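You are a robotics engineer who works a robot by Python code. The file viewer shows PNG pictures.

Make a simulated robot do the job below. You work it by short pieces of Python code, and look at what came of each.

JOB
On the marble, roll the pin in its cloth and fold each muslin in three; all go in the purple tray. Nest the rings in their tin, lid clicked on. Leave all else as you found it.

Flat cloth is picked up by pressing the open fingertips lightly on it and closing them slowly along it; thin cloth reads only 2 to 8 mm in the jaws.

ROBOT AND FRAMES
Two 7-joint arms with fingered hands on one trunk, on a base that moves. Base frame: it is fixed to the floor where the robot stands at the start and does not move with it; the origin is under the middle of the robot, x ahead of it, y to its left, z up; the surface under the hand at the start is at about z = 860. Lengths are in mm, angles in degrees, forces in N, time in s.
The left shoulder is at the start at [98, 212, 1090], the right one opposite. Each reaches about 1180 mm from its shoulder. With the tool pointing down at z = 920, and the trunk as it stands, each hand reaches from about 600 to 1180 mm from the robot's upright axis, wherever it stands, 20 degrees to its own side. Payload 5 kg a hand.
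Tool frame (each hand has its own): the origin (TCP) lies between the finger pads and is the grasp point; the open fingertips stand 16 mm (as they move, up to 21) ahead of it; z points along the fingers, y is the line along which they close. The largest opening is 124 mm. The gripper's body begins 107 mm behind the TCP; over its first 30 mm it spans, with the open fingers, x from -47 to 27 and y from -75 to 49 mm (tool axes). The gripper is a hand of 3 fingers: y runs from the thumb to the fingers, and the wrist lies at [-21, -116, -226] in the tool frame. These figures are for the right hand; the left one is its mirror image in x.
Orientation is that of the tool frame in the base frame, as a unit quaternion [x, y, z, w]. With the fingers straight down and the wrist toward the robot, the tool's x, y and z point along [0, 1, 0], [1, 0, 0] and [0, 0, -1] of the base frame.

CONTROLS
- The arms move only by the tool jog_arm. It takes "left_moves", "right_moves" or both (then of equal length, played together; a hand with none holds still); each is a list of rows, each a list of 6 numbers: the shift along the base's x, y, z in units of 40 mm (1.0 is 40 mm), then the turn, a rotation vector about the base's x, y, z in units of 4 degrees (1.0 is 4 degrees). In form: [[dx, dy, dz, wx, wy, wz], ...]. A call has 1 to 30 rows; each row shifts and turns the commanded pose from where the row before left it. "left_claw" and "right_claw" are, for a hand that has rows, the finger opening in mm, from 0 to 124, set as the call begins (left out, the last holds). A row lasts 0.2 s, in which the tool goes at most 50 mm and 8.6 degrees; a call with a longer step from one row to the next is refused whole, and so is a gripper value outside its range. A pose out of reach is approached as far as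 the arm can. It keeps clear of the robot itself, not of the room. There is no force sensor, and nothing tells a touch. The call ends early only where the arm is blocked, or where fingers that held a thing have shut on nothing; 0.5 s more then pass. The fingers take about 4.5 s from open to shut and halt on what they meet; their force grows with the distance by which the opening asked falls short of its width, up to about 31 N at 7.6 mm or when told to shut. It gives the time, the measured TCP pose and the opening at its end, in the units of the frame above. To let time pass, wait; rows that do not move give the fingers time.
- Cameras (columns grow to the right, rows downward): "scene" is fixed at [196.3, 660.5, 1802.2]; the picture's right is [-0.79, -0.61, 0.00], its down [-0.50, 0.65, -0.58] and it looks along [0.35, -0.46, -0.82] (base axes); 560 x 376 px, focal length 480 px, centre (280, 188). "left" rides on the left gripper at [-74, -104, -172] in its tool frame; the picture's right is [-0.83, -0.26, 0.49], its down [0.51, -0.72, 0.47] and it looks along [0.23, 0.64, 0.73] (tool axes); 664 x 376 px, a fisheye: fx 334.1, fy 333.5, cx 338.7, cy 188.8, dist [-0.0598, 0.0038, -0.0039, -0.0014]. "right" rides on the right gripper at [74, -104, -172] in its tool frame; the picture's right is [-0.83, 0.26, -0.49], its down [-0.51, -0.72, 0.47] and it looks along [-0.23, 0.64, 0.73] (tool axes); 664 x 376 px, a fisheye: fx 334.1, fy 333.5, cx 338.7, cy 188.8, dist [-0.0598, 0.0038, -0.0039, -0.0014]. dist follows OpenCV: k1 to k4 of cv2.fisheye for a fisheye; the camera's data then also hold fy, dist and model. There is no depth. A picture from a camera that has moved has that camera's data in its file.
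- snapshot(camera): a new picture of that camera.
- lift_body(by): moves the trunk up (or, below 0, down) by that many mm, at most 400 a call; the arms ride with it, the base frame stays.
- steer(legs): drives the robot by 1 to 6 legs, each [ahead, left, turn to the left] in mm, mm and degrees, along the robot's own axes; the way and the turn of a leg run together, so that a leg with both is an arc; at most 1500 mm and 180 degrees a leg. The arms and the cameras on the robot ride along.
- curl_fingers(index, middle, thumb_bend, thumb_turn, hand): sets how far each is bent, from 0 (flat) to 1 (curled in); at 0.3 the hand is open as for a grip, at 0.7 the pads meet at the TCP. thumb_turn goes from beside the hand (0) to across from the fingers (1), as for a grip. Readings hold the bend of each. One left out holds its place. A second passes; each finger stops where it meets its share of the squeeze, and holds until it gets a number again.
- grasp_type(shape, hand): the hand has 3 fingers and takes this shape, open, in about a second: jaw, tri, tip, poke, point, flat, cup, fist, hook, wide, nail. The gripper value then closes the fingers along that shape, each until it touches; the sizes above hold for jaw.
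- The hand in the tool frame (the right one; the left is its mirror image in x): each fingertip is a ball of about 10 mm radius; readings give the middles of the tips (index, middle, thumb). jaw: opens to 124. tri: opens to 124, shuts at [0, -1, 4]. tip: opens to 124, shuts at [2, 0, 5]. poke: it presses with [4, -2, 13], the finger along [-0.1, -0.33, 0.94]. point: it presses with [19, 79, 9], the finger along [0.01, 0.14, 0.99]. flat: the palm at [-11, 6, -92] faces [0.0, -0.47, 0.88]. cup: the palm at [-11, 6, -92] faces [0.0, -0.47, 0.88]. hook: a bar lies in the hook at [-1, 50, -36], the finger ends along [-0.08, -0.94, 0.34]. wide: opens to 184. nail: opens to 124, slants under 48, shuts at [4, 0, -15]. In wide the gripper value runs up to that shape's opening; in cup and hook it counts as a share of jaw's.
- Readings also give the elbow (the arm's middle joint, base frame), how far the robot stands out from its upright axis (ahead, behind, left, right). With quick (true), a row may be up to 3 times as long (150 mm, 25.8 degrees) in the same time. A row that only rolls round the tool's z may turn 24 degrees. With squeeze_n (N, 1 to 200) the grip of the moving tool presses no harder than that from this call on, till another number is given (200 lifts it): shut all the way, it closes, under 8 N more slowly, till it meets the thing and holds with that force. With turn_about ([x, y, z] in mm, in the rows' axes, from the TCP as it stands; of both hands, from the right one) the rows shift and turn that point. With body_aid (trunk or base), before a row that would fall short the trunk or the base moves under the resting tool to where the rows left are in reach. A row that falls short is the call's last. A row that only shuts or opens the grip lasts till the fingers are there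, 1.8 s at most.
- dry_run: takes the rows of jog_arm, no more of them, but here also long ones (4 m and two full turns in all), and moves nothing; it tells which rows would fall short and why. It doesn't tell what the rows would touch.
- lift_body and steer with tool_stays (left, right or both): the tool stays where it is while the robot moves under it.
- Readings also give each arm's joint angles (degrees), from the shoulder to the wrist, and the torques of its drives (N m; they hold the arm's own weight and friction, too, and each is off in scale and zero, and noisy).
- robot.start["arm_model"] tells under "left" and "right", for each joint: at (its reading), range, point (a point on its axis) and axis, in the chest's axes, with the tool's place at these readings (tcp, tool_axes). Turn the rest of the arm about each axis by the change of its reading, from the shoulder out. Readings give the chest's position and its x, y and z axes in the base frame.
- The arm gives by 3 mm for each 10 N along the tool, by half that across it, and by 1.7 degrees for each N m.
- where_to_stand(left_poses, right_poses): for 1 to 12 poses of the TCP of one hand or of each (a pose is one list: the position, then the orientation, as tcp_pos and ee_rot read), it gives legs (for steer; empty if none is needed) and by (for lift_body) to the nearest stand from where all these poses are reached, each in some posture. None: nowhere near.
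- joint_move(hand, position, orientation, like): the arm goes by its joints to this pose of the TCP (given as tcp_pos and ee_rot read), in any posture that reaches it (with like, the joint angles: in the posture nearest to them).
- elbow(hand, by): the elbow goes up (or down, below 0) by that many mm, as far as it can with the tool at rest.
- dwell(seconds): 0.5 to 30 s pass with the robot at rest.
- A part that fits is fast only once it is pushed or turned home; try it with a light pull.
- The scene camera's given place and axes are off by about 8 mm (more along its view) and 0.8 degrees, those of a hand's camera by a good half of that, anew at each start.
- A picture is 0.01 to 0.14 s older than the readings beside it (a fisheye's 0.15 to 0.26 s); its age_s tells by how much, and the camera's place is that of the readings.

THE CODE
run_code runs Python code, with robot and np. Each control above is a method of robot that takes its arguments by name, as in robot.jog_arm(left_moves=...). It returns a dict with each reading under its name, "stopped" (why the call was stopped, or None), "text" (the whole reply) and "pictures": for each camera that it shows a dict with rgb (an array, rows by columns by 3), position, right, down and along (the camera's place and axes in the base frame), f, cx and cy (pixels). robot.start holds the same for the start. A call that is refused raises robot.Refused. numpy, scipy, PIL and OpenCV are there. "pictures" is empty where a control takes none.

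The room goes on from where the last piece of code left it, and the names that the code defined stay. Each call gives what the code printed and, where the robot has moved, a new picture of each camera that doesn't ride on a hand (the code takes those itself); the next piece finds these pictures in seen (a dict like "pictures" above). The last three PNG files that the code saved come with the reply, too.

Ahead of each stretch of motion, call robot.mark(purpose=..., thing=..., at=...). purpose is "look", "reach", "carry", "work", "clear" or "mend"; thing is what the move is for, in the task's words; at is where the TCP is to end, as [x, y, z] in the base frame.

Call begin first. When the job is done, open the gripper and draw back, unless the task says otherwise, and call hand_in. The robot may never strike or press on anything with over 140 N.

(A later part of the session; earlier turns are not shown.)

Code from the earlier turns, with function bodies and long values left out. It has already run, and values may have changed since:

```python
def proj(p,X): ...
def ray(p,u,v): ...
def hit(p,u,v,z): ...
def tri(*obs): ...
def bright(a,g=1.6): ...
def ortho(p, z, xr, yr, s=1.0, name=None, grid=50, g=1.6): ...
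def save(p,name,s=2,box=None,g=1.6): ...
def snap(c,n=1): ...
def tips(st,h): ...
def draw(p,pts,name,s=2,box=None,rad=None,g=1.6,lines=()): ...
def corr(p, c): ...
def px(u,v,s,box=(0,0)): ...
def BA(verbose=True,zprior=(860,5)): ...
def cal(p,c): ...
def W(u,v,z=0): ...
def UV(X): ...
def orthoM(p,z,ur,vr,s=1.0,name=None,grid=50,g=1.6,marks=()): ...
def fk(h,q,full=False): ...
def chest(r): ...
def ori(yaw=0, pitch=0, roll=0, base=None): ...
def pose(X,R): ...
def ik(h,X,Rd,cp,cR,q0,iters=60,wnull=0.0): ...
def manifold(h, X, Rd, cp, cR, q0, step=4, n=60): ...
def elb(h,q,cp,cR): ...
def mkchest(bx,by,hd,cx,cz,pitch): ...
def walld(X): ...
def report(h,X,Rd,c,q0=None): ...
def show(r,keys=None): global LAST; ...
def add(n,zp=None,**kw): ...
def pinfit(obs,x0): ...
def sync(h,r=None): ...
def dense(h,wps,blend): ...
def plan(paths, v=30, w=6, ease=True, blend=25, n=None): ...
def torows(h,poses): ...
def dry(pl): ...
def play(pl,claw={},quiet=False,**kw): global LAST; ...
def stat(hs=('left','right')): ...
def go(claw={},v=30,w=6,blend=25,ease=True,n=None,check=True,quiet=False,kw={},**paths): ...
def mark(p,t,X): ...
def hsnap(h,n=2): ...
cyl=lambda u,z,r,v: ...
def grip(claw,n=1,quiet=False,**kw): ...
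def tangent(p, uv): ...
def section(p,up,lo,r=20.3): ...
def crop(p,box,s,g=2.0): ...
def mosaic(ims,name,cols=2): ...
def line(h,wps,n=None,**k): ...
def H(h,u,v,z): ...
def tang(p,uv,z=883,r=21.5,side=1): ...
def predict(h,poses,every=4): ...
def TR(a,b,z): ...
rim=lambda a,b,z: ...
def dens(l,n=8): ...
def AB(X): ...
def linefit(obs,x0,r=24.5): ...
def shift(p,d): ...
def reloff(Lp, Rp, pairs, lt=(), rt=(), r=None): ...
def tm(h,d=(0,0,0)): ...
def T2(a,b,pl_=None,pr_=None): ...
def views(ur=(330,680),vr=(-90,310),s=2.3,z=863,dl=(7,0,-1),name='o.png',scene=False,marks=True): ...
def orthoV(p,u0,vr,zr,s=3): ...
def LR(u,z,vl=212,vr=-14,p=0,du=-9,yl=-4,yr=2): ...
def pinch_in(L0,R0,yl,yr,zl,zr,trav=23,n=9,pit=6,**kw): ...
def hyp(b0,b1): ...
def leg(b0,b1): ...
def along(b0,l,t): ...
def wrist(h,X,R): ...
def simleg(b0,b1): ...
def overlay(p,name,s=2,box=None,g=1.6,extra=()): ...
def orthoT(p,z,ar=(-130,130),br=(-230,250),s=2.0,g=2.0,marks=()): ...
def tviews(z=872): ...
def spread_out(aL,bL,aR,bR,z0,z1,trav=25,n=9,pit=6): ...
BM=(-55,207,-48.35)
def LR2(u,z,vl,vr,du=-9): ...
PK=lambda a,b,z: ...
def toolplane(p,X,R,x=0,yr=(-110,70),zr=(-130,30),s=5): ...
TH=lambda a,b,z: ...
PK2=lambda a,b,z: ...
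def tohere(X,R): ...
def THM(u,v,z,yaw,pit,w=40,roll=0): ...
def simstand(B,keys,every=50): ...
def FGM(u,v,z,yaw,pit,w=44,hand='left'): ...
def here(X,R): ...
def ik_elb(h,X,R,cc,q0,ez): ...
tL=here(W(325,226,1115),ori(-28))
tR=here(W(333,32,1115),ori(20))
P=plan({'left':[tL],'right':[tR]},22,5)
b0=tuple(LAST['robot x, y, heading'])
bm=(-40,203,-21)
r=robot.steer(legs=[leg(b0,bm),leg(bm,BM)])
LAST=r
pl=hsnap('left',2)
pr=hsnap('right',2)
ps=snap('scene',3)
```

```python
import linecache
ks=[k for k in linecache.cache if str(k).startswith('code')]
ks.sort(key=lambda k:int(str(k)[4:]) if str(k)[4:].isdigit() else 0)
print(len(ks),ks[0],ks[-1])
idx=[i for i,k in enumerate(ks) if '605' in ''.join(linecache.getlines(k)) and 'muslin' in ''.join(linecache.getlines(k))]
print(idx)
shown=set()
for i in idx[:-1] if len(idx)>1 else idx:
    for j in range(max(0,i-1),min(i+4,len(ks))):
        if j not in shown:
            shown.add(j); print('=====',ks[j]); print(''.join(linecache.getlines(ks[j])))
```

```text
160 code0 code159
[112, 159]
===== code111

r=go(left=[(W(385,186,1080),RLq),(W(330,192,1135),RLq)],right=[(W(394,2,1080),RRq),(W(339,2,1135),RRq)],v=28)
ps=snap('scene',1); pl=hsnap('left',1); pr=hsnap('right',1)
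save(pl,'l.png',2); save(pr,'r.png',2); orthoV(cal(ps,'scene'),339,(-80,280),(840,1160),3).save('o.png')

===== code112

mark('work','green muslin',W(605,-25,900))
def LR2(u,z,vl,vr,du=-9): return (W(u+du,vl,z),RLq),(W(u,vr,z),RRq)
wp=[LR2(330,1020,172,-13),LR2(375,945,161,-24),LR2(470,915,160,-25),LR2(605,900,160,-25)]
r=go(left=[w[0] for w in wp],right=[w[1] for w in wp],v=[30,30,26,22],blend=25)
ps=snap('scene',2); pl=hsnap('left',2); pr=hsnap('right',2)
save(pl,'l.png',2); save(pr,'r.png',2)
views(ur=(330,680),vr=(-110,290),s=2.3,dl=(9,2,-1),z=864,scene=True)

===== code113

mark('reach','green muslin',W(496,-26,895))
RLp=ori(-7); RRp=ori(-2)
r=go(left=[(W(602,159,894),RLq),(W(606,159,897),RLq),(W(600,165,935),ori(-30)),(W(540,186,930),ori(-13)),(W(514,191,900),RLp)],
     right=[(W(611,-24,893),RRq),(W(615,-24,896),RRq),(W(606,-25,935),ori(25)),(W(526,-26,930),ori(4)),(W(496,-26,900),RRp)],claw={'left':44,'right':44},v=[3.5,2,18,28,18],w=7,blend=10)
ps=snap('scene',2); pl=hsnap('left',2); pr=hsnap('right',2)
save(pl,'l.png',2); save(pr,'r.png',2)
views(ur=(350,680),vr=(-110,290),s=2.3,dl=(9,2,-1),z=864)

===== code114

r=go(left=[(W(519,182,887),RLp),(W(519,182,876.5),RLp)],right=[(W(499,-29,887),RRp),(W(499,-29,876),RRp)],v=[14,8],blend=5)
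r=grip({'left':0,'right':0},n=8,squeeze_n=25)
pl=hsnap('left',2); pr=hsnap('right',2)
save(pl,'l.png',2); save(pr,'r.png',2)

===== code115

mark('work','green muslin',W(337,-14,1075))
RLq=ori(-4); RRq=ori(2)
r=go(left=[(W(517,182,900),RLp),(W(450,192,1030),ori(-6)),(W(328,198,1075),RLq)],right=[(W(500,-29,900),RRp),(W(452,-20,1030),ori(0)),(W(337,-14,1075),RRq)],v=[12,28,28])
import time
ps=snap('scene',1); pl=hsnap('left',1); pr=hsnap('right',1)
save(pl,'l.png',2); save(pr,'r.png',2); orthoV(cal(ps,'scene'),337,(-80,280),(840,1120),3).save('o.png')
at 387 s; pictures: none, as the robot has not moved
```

```python
mark('work','pink muslin',W(605,-26,900))
RLq=ori(-29); RRq=ori(24)
wp=[LR2(330,1020,186,-11),LR2(375,945,172,-26),LR2(470,915,172,-26),LR2(605,900,172,-26)]
P=plan({'left':[w[0] for w in wp],'right':[w[1] for w in wp]},[28,30,26,22],6,blend=25)
t=dry(P); print(t[:120]); predict('right',P['right'],6); predict('left',P['left'],6)
assert t.startswith('every row')
play(P)
ps=snap('scene',2); pl=hsnap('left',2); pr=hsnap('right',2)
mosaic([crop(pl,(200,0,664,376),2.1,1.8),crop(pr,(0,0,464,376),2.1,1.8)],'a.png',2)
views(ur=(330,680),vr=(-110,290),s=2.3,dl=(9,2,-1),z=864,scene=True)
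```

```text
every row is in reach
left fingertips at the last pose, as now bent (base frame): [[518.0, -336.0, 895.0], [540.0, -330.
0 tcp [ 239. -231. 1103.] e 0.0 q [ 119.   50. -108.  138.   54.  -66.   77.] elb [-239. -427. 1417.] wall 151
6 tcp [ 229. -293.  955.] e 0.0 q [ 106.   54. -116.  128.   38.  -52.   71.] elb [-265. -430. 1339.] wall 148
12 tcp [ 318. -397.  911.] e 0.0 q [ 105.   45. -117.  106.   46.  -40.   62.] elb [-188. -434. 1332.] wall 147
17 tcp [ 383. -469.  900.] e 0.0 q [ 105.   37. -119.   89.   59.  -32.   51.] elb [-122. -429. 1335.] wall 156
0 tcp [ 379.  -96. 1103.] e 0.0 q [ 81.  60. -66. 138.  57. -75.  48.] elb [ 585.  405. 1251.] wall 170
6 tcp [ 371. -155.  955.] e 0.0 q [ 70.  52. -75. 128.  39. -67.  49.] elb [ 568.  357. 1171.] wall 185
12 tcp [ 460. -259.  911.] e 0.0 q [ 73.  44. -75. 106.  45. -58.  37.] elb [ 563.  288. 1160.] wall 186
17 tcp [ 525. -331.  900.] e 0.0 q [ 76.  37. -75.  89.  52. -53.  27.] elb [ 554.  227. 1163.] wall 191
t391.5 left uvz [597.1 171.4 899.8] err [ 1.1 -0.6 -0.2] [0.2 0.  0.2] w 0.0 tips [[-6.9, 3.5, 4.5], [16.3, 1.5, 4.8], [1.3, -9.1, 4.0]] 
    q [ 76.  36. -75.  89.  52. -53.  27.] tq [42.9, 4.84, 15.65, 5.95, -0.17, 1.43, 0.36] elb [ 200.  563. 1162.] wall 191
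t391.5 right uvz [605.6 -27.2 900.3] err [ 0.6 -1.2  0.3] [-0.2  0.1  0.1] w 0.3 tips [[6.0, 10.3, 5.6], [-16.2, 5.7, 2.5], [-1.9, -7.2, 2.5]] 
    q [ 105.   37. -118.   89.   60.  -32.   50.] tq [38.75, 0.57, 18.73, -0.49, -0.47, 1.01, -0.08] elb [ 240. -378. 1334.] wall 155
at 392 s; pictures: scene, a.png, o.png
```

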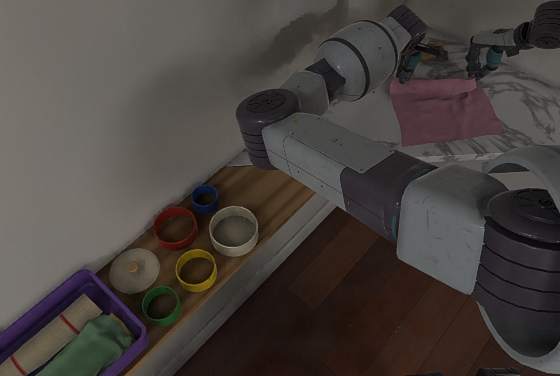

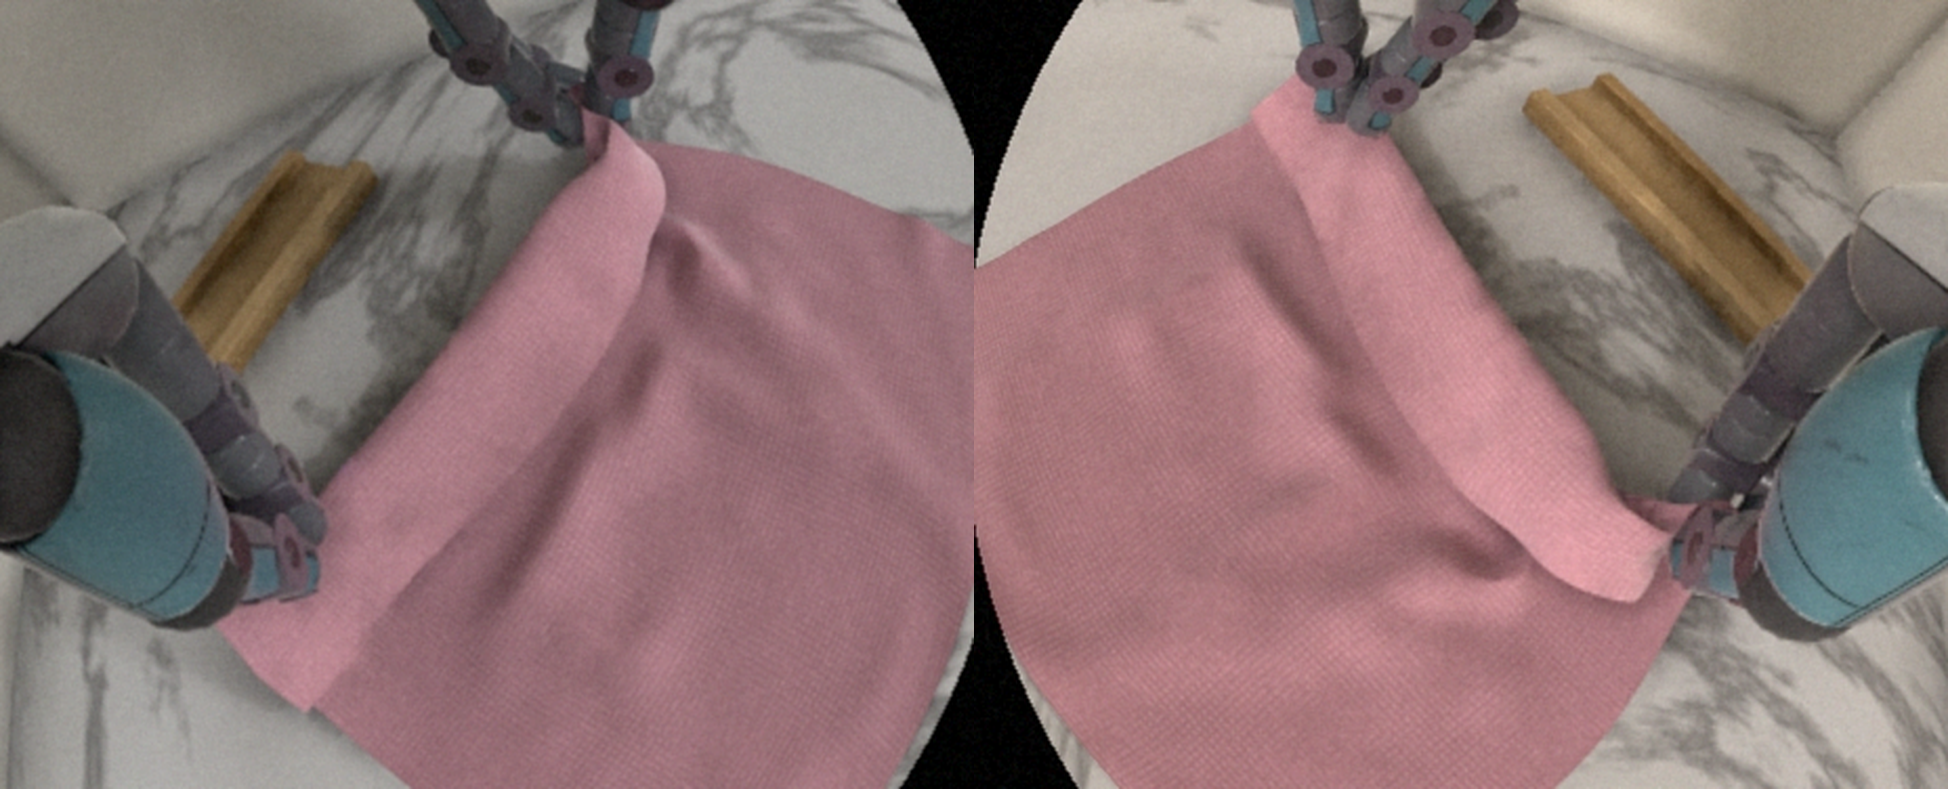

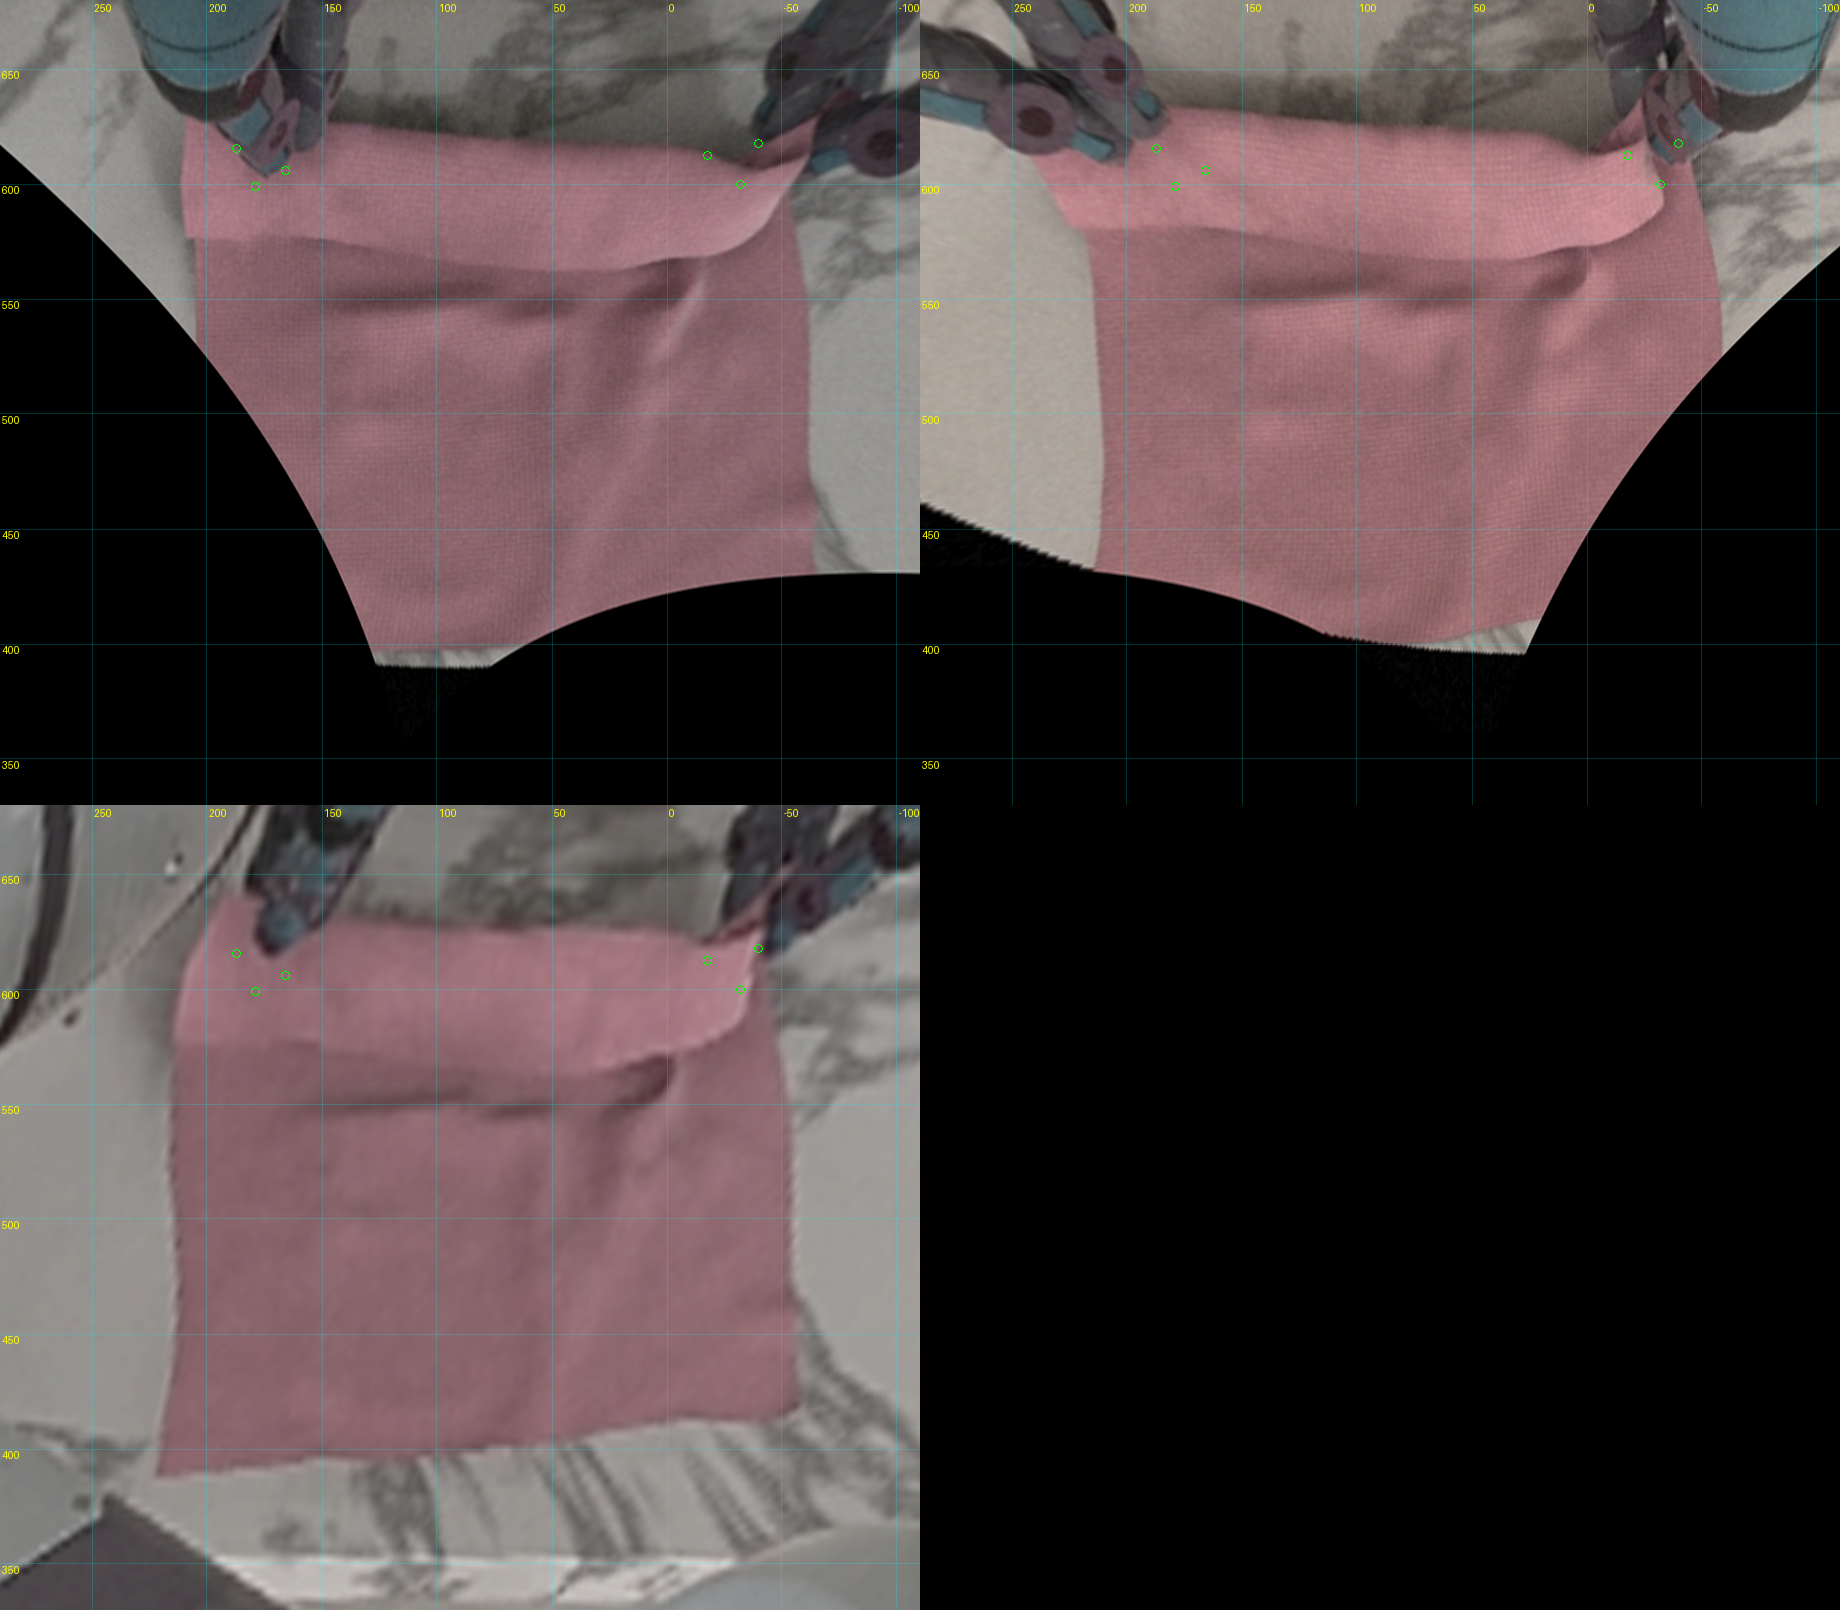

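```python
mark('reach','pink muslin',W(505,-31,876))
RLp=ori(3); RRp=ori(7)
r=go(left=[(W(602,171,894),RLq),(W(606,171,897),RLq),(W(598,174,935),ori(-22)),(W(510,182,930),ori(-2)),(W(481,183,900),RLp)],
     right=[(W(611,-25,893),RRq),(W(615,-25,896),RRq),(W(606,-27,935),ori(20)),(W(532,-30,930),ori(10)),(W(505,-31,900),RRp)],claw={'left':44,'right':44},v=[3.5,2,18,28,18],w=7,blend=10)
ps=snap('scene',3); pl=hsnap('left',2); pr=hsnap('right',2)
mosaic([crop(pl,(200,0,664,376),2.1,1.8),crop(pr,(0,0,464,376),2.1,1.8)],'a.png',2)
views(ur=(350,700),vr=(-110,290),s=2.3,dl=(9,2,-1),z=864,scene=True)
```

```text
t395.4 left uvz [482.1 182.6 900.7] err [ 1.1 -0.4  0.7] [-0.  -0.1  0. ] w 43.8 tips [[-8.2, 32.0, 5.1], [15.9, 32.0, 4.7], [0.4, -33.2, 4.0]] 
    q [ 69.  40. -74. 111.  27. -80.  72.] tq [35.22, 6.82, 13.63, 6.74, -0.95, 0.77, -0.01] elb [ 159.  589. 1126.] wall 201
t395.4 right uvz [506.3 -32.2 899.8] err [ 1.3 -1.2 -0.2] [ 0.3  0.  -0.1] w 42.9 tips [[8.8, 32.0, 4.9], [-15.4, 32.6, 5.4], [-0.4, -32.9, 3.0]] 
    q [ 103.   43. -116.  108.   39.  -52.   82.] tq [34.13, 1.61, 18.76, 2.24, -1.05, 0.42, -0.04] elb [ 208. -421. 1317.] wall 147
at 395 s; pictures: scene, a.png, o.png
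```

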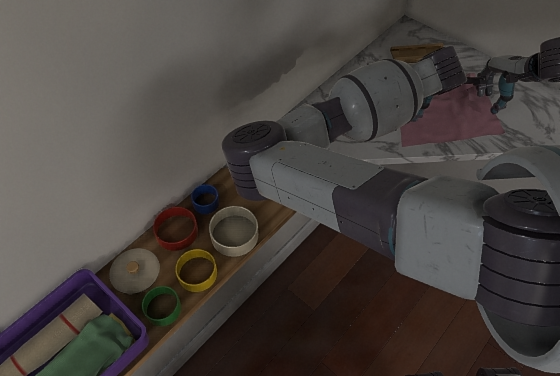

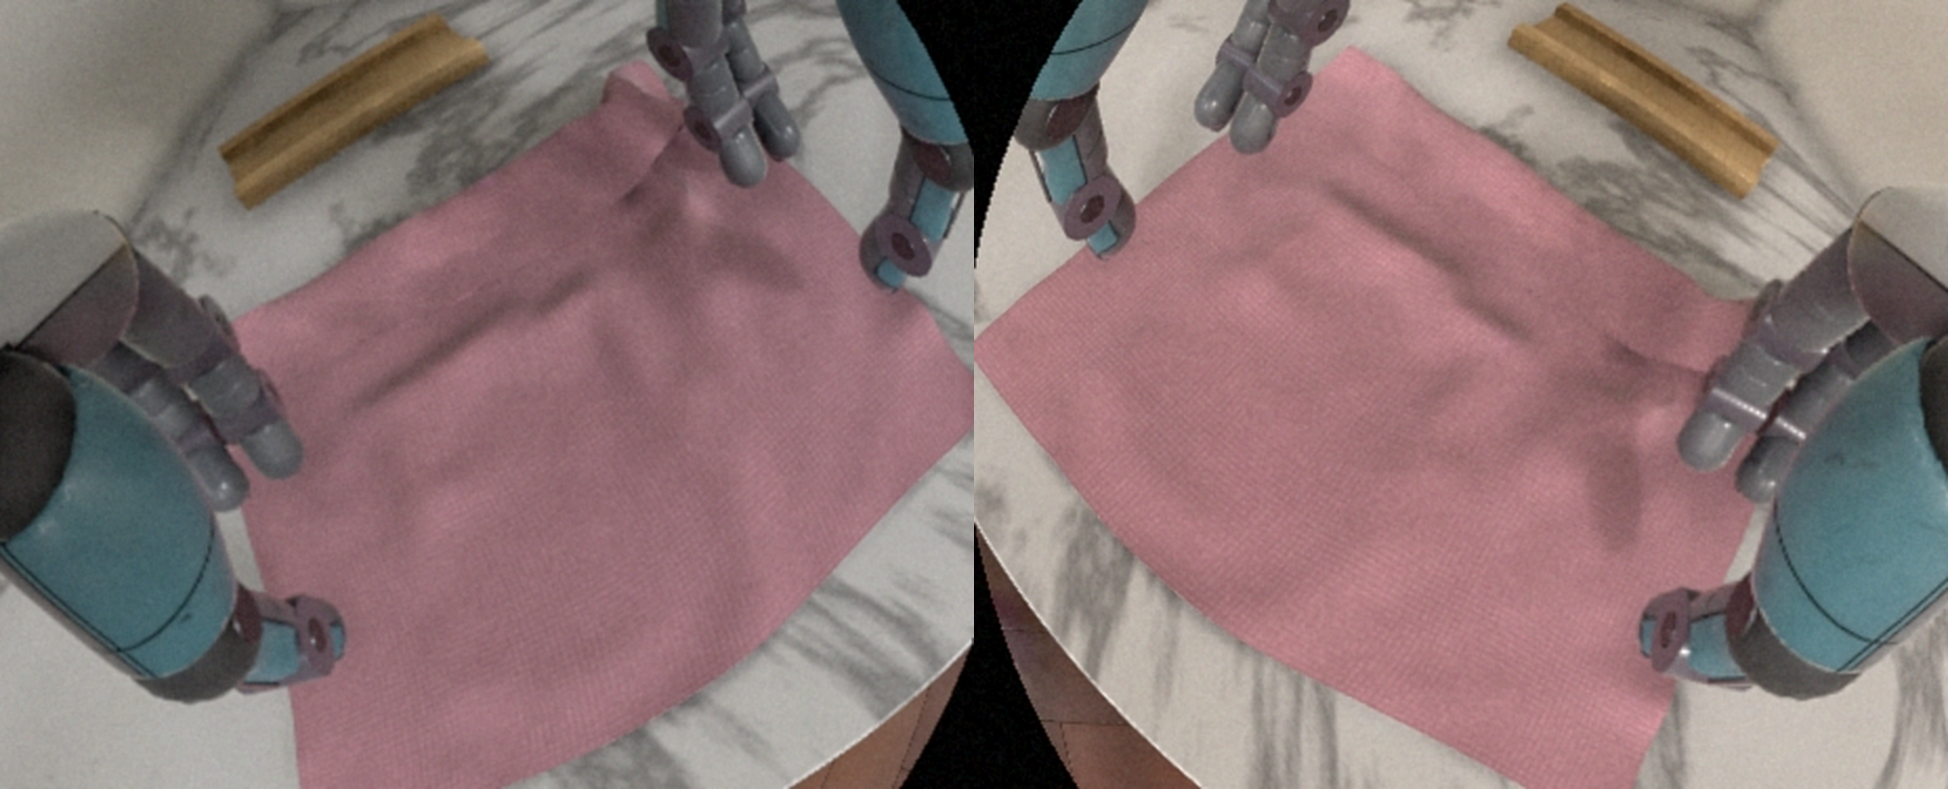

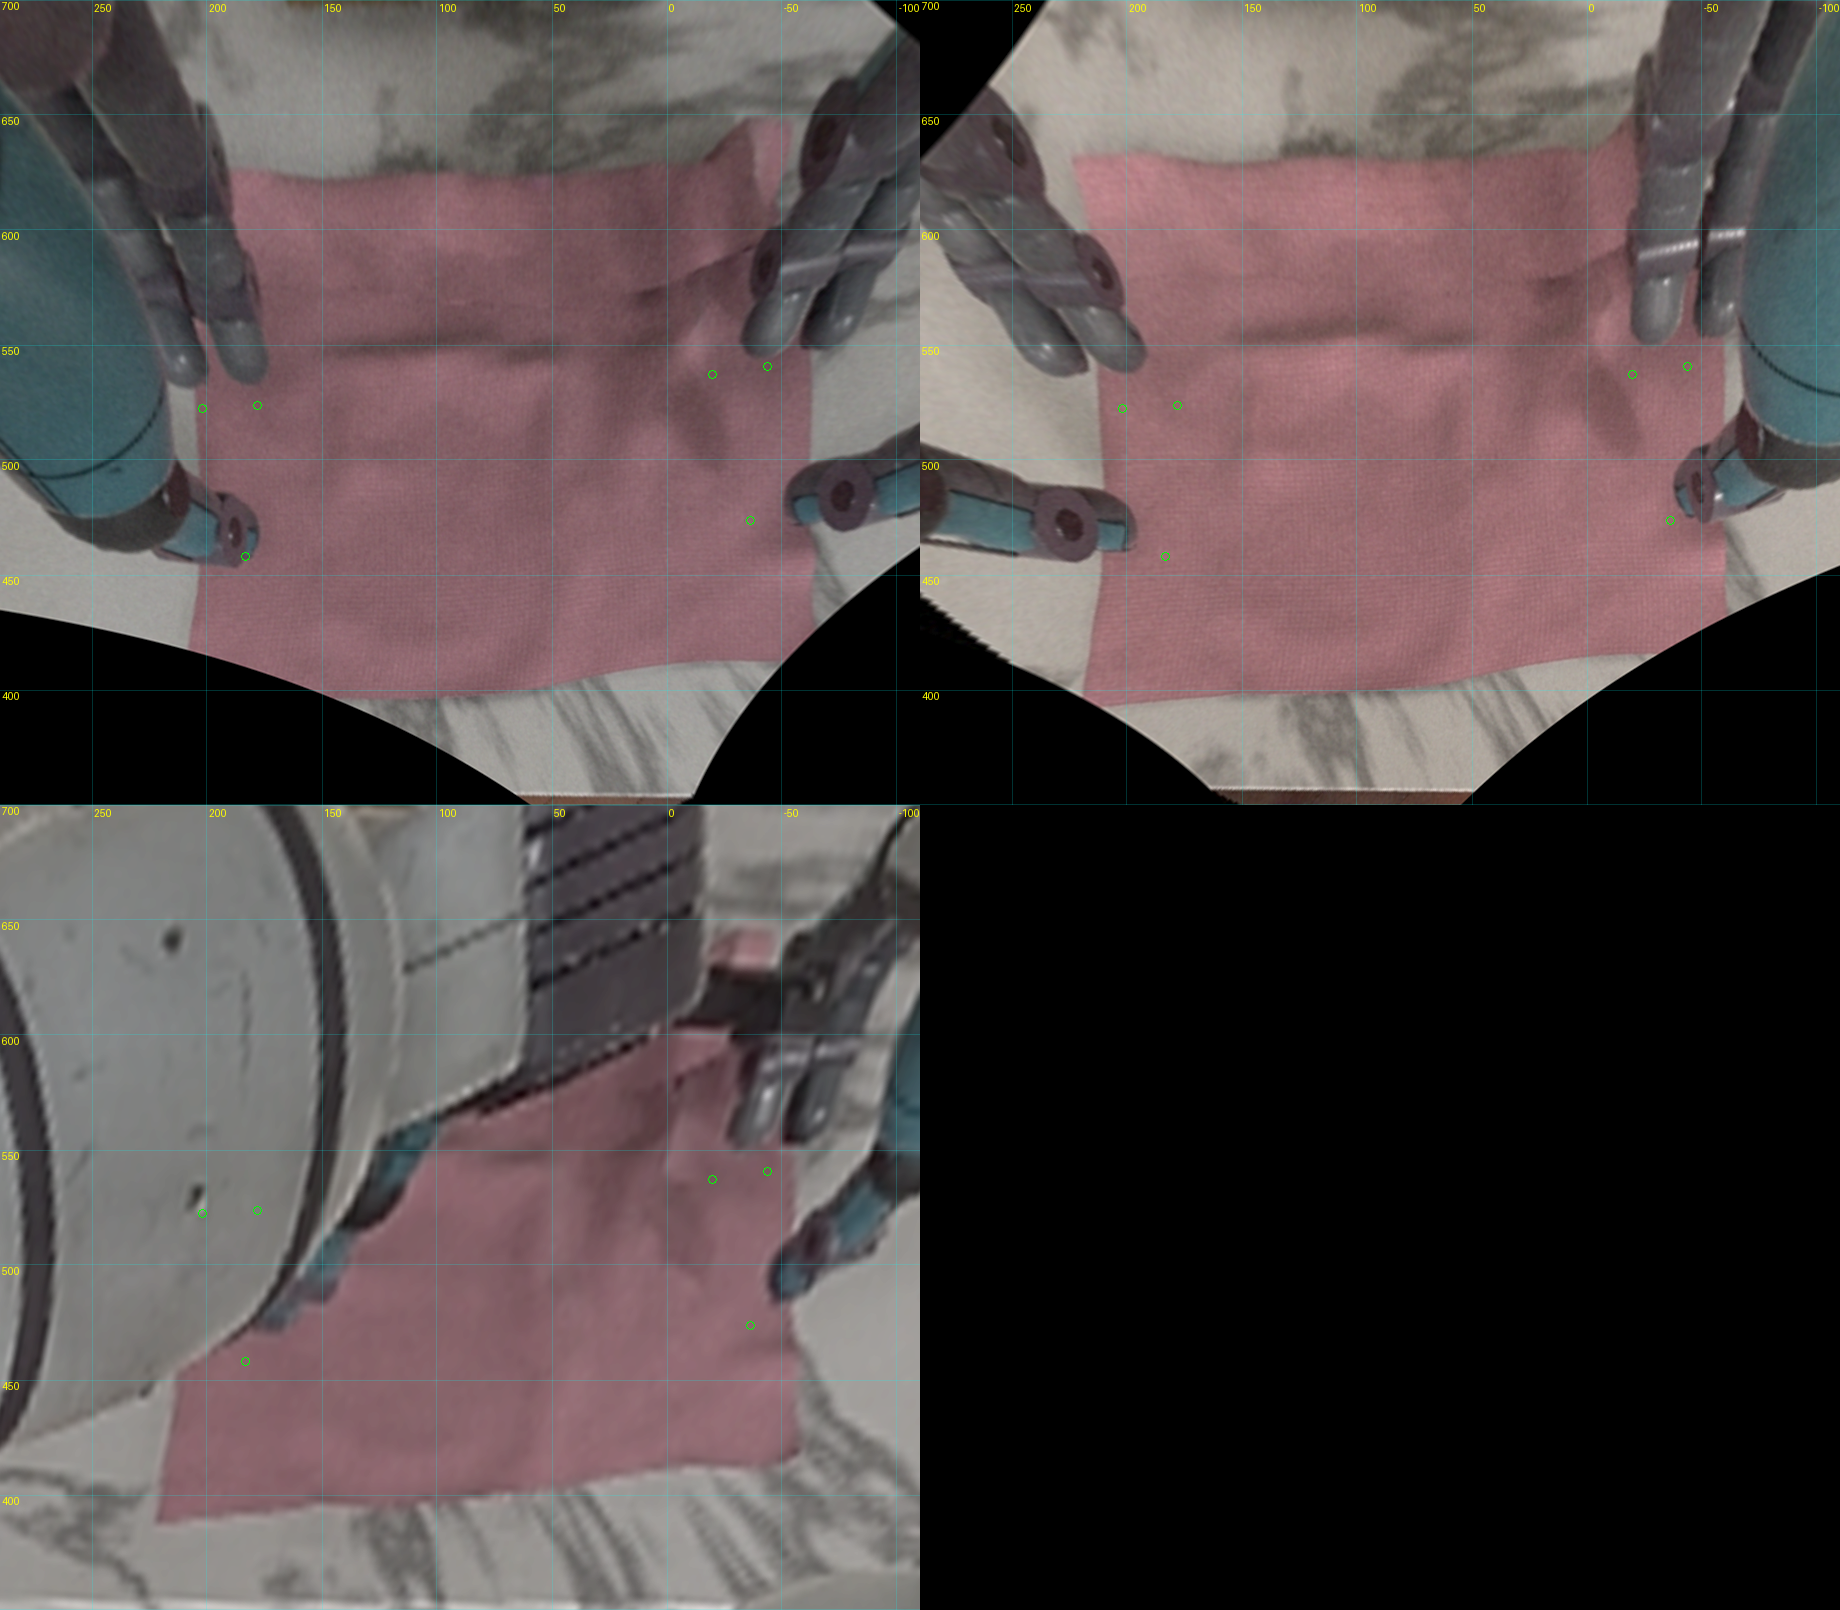

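```python
r=go(left=[(W(478.5,179.5,887),RLp),(W(478.5,179.5,876.5),RLp)],right=[(W(505,-32,887),RRp),(W(505,-32,876),RRp)],v=[14,8],blend=5)
r=grip({'left':0,'right':0},n=8,squeeze_n=25)
pl=hsnap('left',2); pr=hsnap('right',2)
mosaic([crop(pl,(200,0,664,376),2.1,1.8),crop(pr,(0,0,464,376),2.1,1.8)],'a.png',2)
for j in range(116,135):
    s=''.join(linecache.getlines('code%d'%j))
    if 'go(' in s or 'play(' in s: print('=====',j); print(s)
```

```text
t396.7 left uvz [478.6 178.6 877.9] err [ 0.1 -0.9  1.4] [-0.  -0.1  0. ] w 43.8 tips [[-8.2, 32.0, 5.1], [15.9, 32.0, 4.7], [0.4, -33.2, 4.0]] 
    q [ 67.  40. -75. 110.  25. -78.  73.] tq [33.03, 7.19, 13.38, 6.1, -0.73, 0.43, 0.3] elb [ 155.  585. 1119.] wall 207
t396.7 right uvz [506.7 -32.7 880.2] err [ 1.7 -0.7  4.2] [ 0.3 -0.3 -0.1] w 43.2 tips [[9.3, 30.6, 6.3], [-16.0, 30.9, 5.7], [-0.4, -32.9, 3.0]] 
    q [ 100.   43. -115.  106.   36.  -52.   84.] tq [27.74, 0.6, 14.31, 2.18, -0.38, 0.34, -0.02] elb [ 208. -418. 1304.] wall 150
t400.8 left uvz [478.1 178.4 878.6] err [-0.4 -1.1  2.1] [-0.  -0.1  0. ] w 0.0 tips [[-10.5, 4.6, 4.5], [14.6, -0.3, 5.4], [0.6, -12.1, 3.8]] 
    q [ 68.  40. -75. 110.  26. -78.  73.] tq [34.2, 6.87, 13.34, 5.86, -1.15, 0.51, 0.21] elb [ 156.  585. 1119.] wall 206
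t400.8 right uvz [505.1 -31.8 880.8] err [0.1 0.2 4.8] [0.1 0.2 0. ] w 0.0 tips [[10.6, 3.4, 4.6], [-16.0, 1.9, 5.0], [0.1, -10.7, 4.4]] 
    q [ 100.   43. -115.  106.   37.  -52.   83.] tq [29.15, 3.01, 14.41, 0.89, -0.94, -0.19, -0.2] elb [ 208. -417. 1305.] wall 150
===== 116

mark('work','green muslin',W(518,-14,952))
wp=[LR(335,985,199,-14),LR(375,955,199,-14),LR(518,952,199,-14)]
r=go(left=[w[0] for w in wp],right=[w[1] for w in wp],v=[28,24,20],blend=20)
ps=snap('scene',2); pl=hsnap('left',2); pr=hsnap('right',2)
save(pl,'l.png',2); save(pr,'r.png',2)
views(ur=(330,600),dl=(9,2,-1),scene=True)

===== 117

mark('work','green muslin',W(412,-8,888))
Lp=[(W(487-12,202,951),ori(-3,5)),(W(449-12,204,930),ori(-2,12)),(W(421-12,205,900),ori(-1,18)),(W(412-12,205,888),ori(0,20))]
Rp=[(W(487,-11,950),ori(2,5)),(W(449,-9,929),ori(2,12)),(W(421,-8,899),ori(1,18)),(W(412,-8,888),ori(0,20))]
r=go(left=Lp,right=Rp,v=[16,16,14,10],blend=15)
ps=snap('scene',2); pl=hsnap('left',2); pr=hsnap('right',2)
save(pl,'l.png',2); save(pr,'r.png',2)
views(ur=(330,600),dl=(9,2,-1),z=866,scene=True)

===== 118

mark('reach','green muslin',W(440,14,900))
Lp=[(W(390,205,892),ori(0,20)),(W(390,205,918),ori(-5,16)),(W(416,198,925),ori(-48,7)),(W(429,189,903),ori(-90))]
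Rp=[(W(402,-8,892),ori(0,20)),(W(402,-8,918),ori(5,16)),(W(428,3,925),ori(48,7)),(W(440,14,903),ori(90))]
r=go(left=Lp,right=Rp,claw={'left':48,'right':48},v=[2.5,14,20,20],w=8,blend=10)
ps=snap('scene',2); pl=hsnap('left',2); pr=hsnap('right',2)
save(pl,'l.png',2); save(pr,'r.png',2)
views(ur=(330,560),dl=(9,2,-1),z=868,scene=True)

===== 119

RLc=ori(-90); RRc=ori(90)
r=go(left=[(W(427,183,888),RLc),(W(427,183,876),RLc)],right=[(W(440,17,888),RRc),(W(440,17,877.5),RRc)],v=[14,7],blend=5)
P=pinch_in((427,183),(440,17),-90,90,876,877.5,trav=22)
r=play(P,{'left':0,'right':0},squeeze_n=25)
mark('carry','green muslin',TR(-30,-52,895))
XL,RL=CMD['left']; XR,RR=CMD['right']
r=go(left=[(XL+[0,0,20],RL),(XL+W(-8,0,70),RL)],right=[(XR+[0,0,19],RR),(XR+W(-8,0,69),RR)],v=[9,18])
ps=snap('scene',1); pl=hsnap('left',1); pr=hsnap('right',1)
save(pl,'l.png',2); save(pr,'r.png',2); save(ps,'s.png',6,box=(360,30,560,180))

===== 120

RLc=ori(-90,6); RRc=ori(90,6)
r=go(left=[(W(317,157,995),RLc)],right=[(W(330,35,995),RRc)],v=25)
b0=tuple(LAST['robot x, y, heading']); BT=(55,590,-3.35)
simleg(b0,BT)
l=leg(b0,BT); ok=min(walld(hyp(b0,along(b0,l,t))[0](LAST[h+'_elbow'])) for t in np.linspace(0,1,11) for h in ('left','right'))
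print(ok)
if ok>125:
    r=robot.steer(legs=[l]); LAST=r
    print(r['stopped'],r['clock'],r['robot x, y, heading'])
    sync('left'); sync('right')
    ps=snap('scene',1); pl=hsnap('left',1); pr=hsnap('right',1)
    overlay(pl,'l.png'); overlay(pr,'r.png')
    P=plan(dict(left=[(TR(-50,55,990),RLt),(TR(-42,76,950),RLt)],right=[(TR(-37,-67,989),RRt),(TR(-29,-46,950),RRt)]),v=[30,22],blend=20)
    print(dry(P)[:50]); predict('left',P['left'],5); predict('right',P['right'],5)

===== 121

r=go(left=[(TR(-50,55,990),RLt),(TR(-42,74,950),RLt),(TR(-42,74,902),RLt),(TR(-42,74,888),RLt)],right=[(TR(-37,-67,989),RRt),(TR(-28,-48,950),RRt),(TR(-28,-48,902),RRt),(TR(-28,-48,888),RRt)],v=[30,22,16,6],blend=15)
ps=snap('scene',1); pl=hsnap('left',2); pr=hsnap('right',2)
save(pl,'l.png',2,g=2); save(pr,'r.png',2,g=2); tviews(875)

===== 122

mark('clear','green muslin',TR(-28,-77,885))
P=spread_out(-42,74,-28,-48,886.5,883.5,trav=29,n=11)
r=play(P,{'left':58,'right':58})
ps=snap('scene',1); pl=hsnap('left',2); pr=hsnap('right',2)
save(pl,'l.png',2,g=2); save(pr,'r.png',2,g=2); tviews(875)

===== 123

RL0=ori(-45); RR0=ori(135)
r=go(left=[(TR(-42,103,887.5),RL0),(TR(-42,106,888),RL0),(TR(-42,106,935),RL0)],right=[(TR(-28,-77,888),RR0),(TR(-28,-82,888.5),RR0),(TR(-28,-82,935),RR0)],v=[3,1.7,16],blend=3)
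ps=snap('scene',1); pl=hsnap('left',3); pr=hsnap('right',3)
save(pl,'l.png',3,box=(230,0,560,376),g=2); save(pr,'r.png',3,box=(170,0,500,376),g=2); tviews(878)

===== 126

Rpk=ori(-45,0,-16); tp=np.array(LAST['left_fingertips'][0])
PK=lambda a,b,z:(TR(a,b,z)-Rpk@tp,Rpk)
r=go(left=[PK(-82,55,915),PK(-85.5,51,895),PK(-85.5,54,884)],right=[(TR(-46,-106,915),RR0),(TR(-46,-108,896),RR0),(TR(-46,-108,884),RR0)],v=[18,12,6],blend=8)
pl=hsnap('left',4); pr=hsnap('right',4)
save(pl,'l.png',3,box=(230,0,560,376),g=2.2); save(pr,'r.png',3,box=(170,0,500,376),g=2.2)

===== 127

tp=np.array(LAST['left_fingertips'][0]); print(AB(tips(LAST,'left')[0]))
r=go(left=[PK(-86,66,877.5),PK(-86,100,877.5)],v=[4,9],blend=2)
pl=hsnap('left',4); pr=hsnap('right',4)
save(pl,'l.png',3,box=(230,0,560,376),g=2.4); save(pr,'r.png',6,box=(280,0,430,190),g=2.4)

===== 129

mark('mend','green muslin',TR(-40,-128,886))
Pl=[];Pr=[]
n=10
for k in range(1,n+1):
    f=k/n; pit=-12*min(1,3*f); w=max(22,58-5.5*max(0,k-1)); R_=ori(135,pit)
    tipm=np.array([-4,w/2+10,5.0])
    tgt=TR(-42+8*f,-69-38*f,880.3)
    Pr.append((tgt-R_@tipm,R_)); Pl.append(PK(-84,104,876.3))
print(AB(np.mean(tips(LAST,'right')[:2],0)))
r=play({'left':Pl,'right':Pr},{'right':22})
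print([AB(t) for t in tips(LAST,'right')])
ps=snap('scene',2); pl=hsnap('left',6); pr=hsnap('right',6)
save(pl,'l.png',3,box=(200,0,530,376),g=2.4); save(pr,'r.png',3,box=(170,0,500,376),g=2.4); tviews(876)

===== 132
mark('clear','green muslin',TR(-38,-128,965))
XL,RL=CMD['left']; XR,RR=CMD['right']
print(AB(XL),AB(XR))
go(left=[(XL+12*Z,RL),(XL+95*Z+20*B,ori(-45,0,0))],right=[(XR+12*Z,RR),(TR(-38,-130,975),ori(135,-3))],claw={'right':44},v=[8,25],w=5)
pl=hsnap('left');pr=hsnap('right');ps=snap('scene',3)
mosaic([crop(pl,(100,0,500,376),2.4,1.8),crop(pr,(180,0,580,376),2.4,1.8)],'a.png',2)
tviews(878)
at 401 s; pictures: scene, a.png
```

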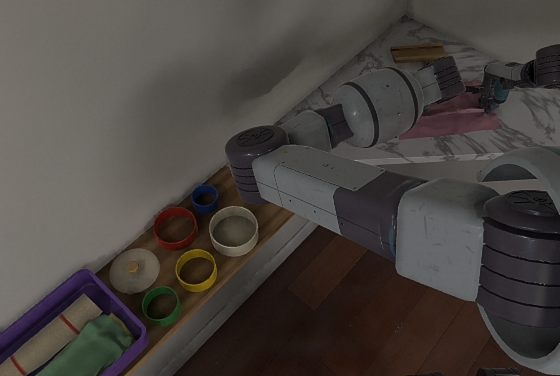

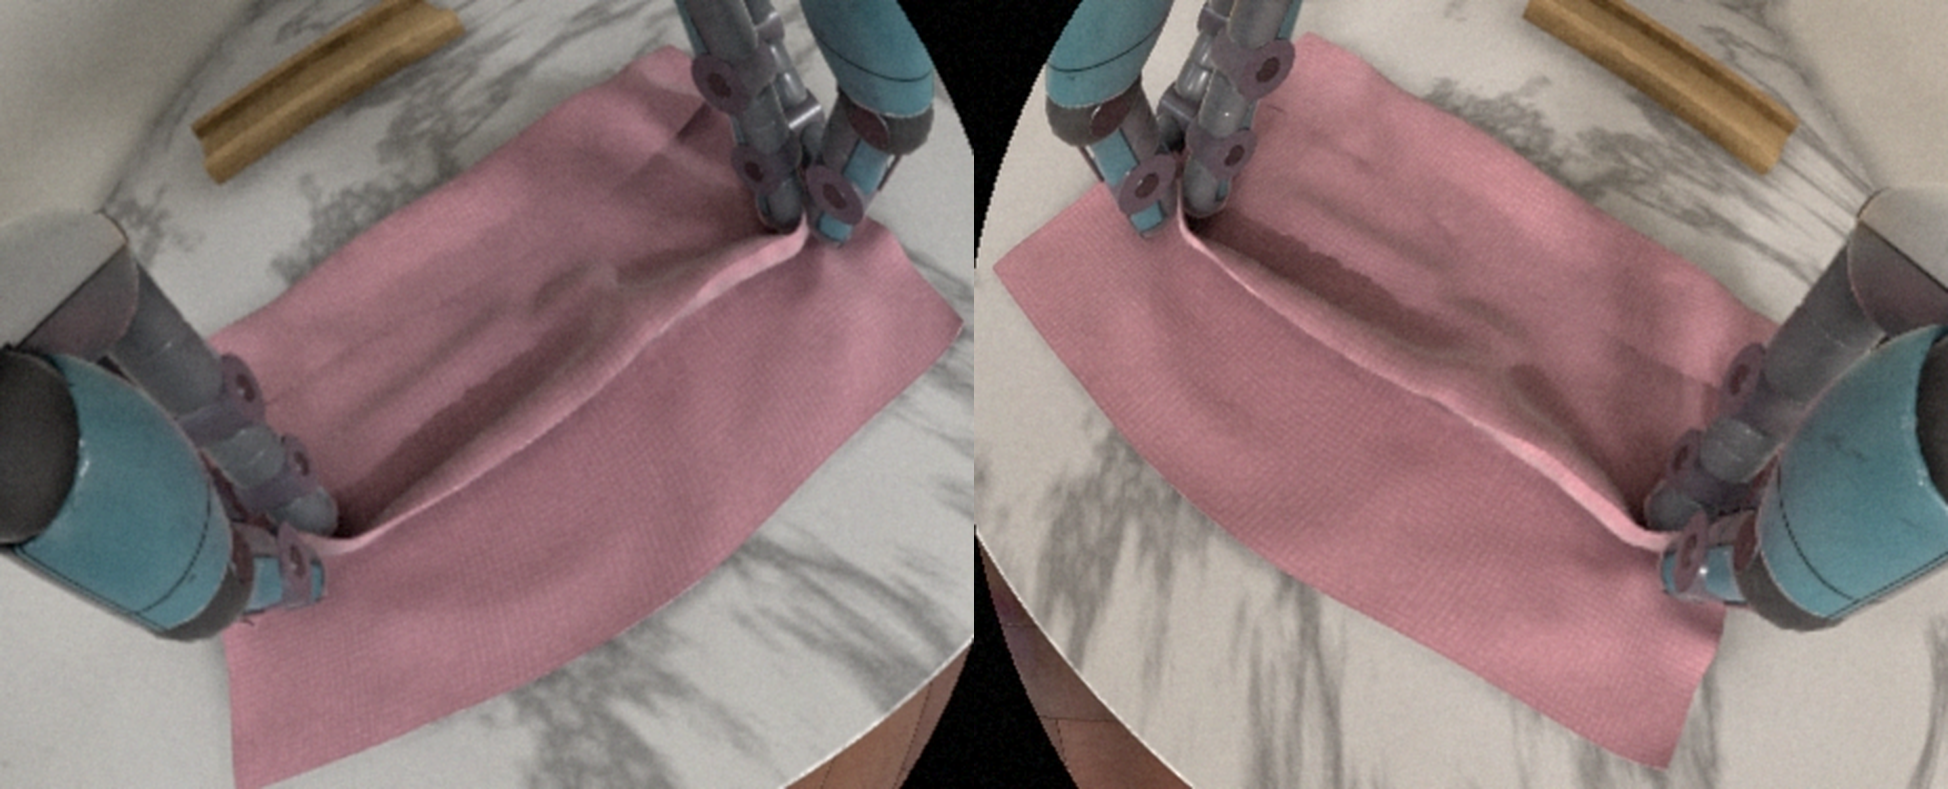

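```python
mark('work','pink muslin',W(337,-14,1075))
RLq=ori(-4); RRq=ori(2)
r=go(left=[(W(479,180,900),RLp),(W(435,191,1030),ori(-1)),(W(328,198,1075),RLq)],right=[(W(504,-31,900),RRp),(W(452,-21,1030),ori(4)),(W(337,-14,1075),RRq)],v=[12,28,28])
ps=snap('scene',2); pl=hsnap('left',2); pr=hsnap('right',2)
mosaic([crop(pl,(200,0,664,376),2.1,1.8),crop(pr,(0,0,464,376),2.1,1.8)],'a.png',2)
mosaic([orthoV(cal(ps,'scene'),337,(-80,280),(840,1120),2.6),crop(ps,(360,60,560,200),4.7,1.8)],'o.png',2)
```

```text
t404.7 left uvz [ 328.2  196.9 1075.5] err [ 0.2 -1.1  0.5] [-0.1  0.   0.1] w 0.0 tips [[-10.5, 4.6, 4.5], [14.6, -0.3, 5.4], [0.6, -12.1, 3.8]] 
    q [ 76.  50. -66. 139.  42. -96.  74.] tq [29.19, 6.88, 12.61, 2.41, -1.16, 0.52, 0.15] elb [ 138.  650. 1199.] wall 173
t404.7 right uvz [ 338.1  -14.7 1075.3] err [ 1.1 -0.7  0.3] [ 0.2 -0.3  0. ] w 0.0 tips [[10.6, 3.4, 4.6], [-16.0, 1.9, 5.0], [-1.4, -11.3, 4.0]] 
    q [ 117.   51. -111.  138.   48.  -76.   94.] tq [26.68, -1.63, 16.73, 1.25, -1.34, 0.17, -0.08] elb [ 159. -468. 1403.] wall 148
at 406 s; pictures: scene, a.png, o.png
```

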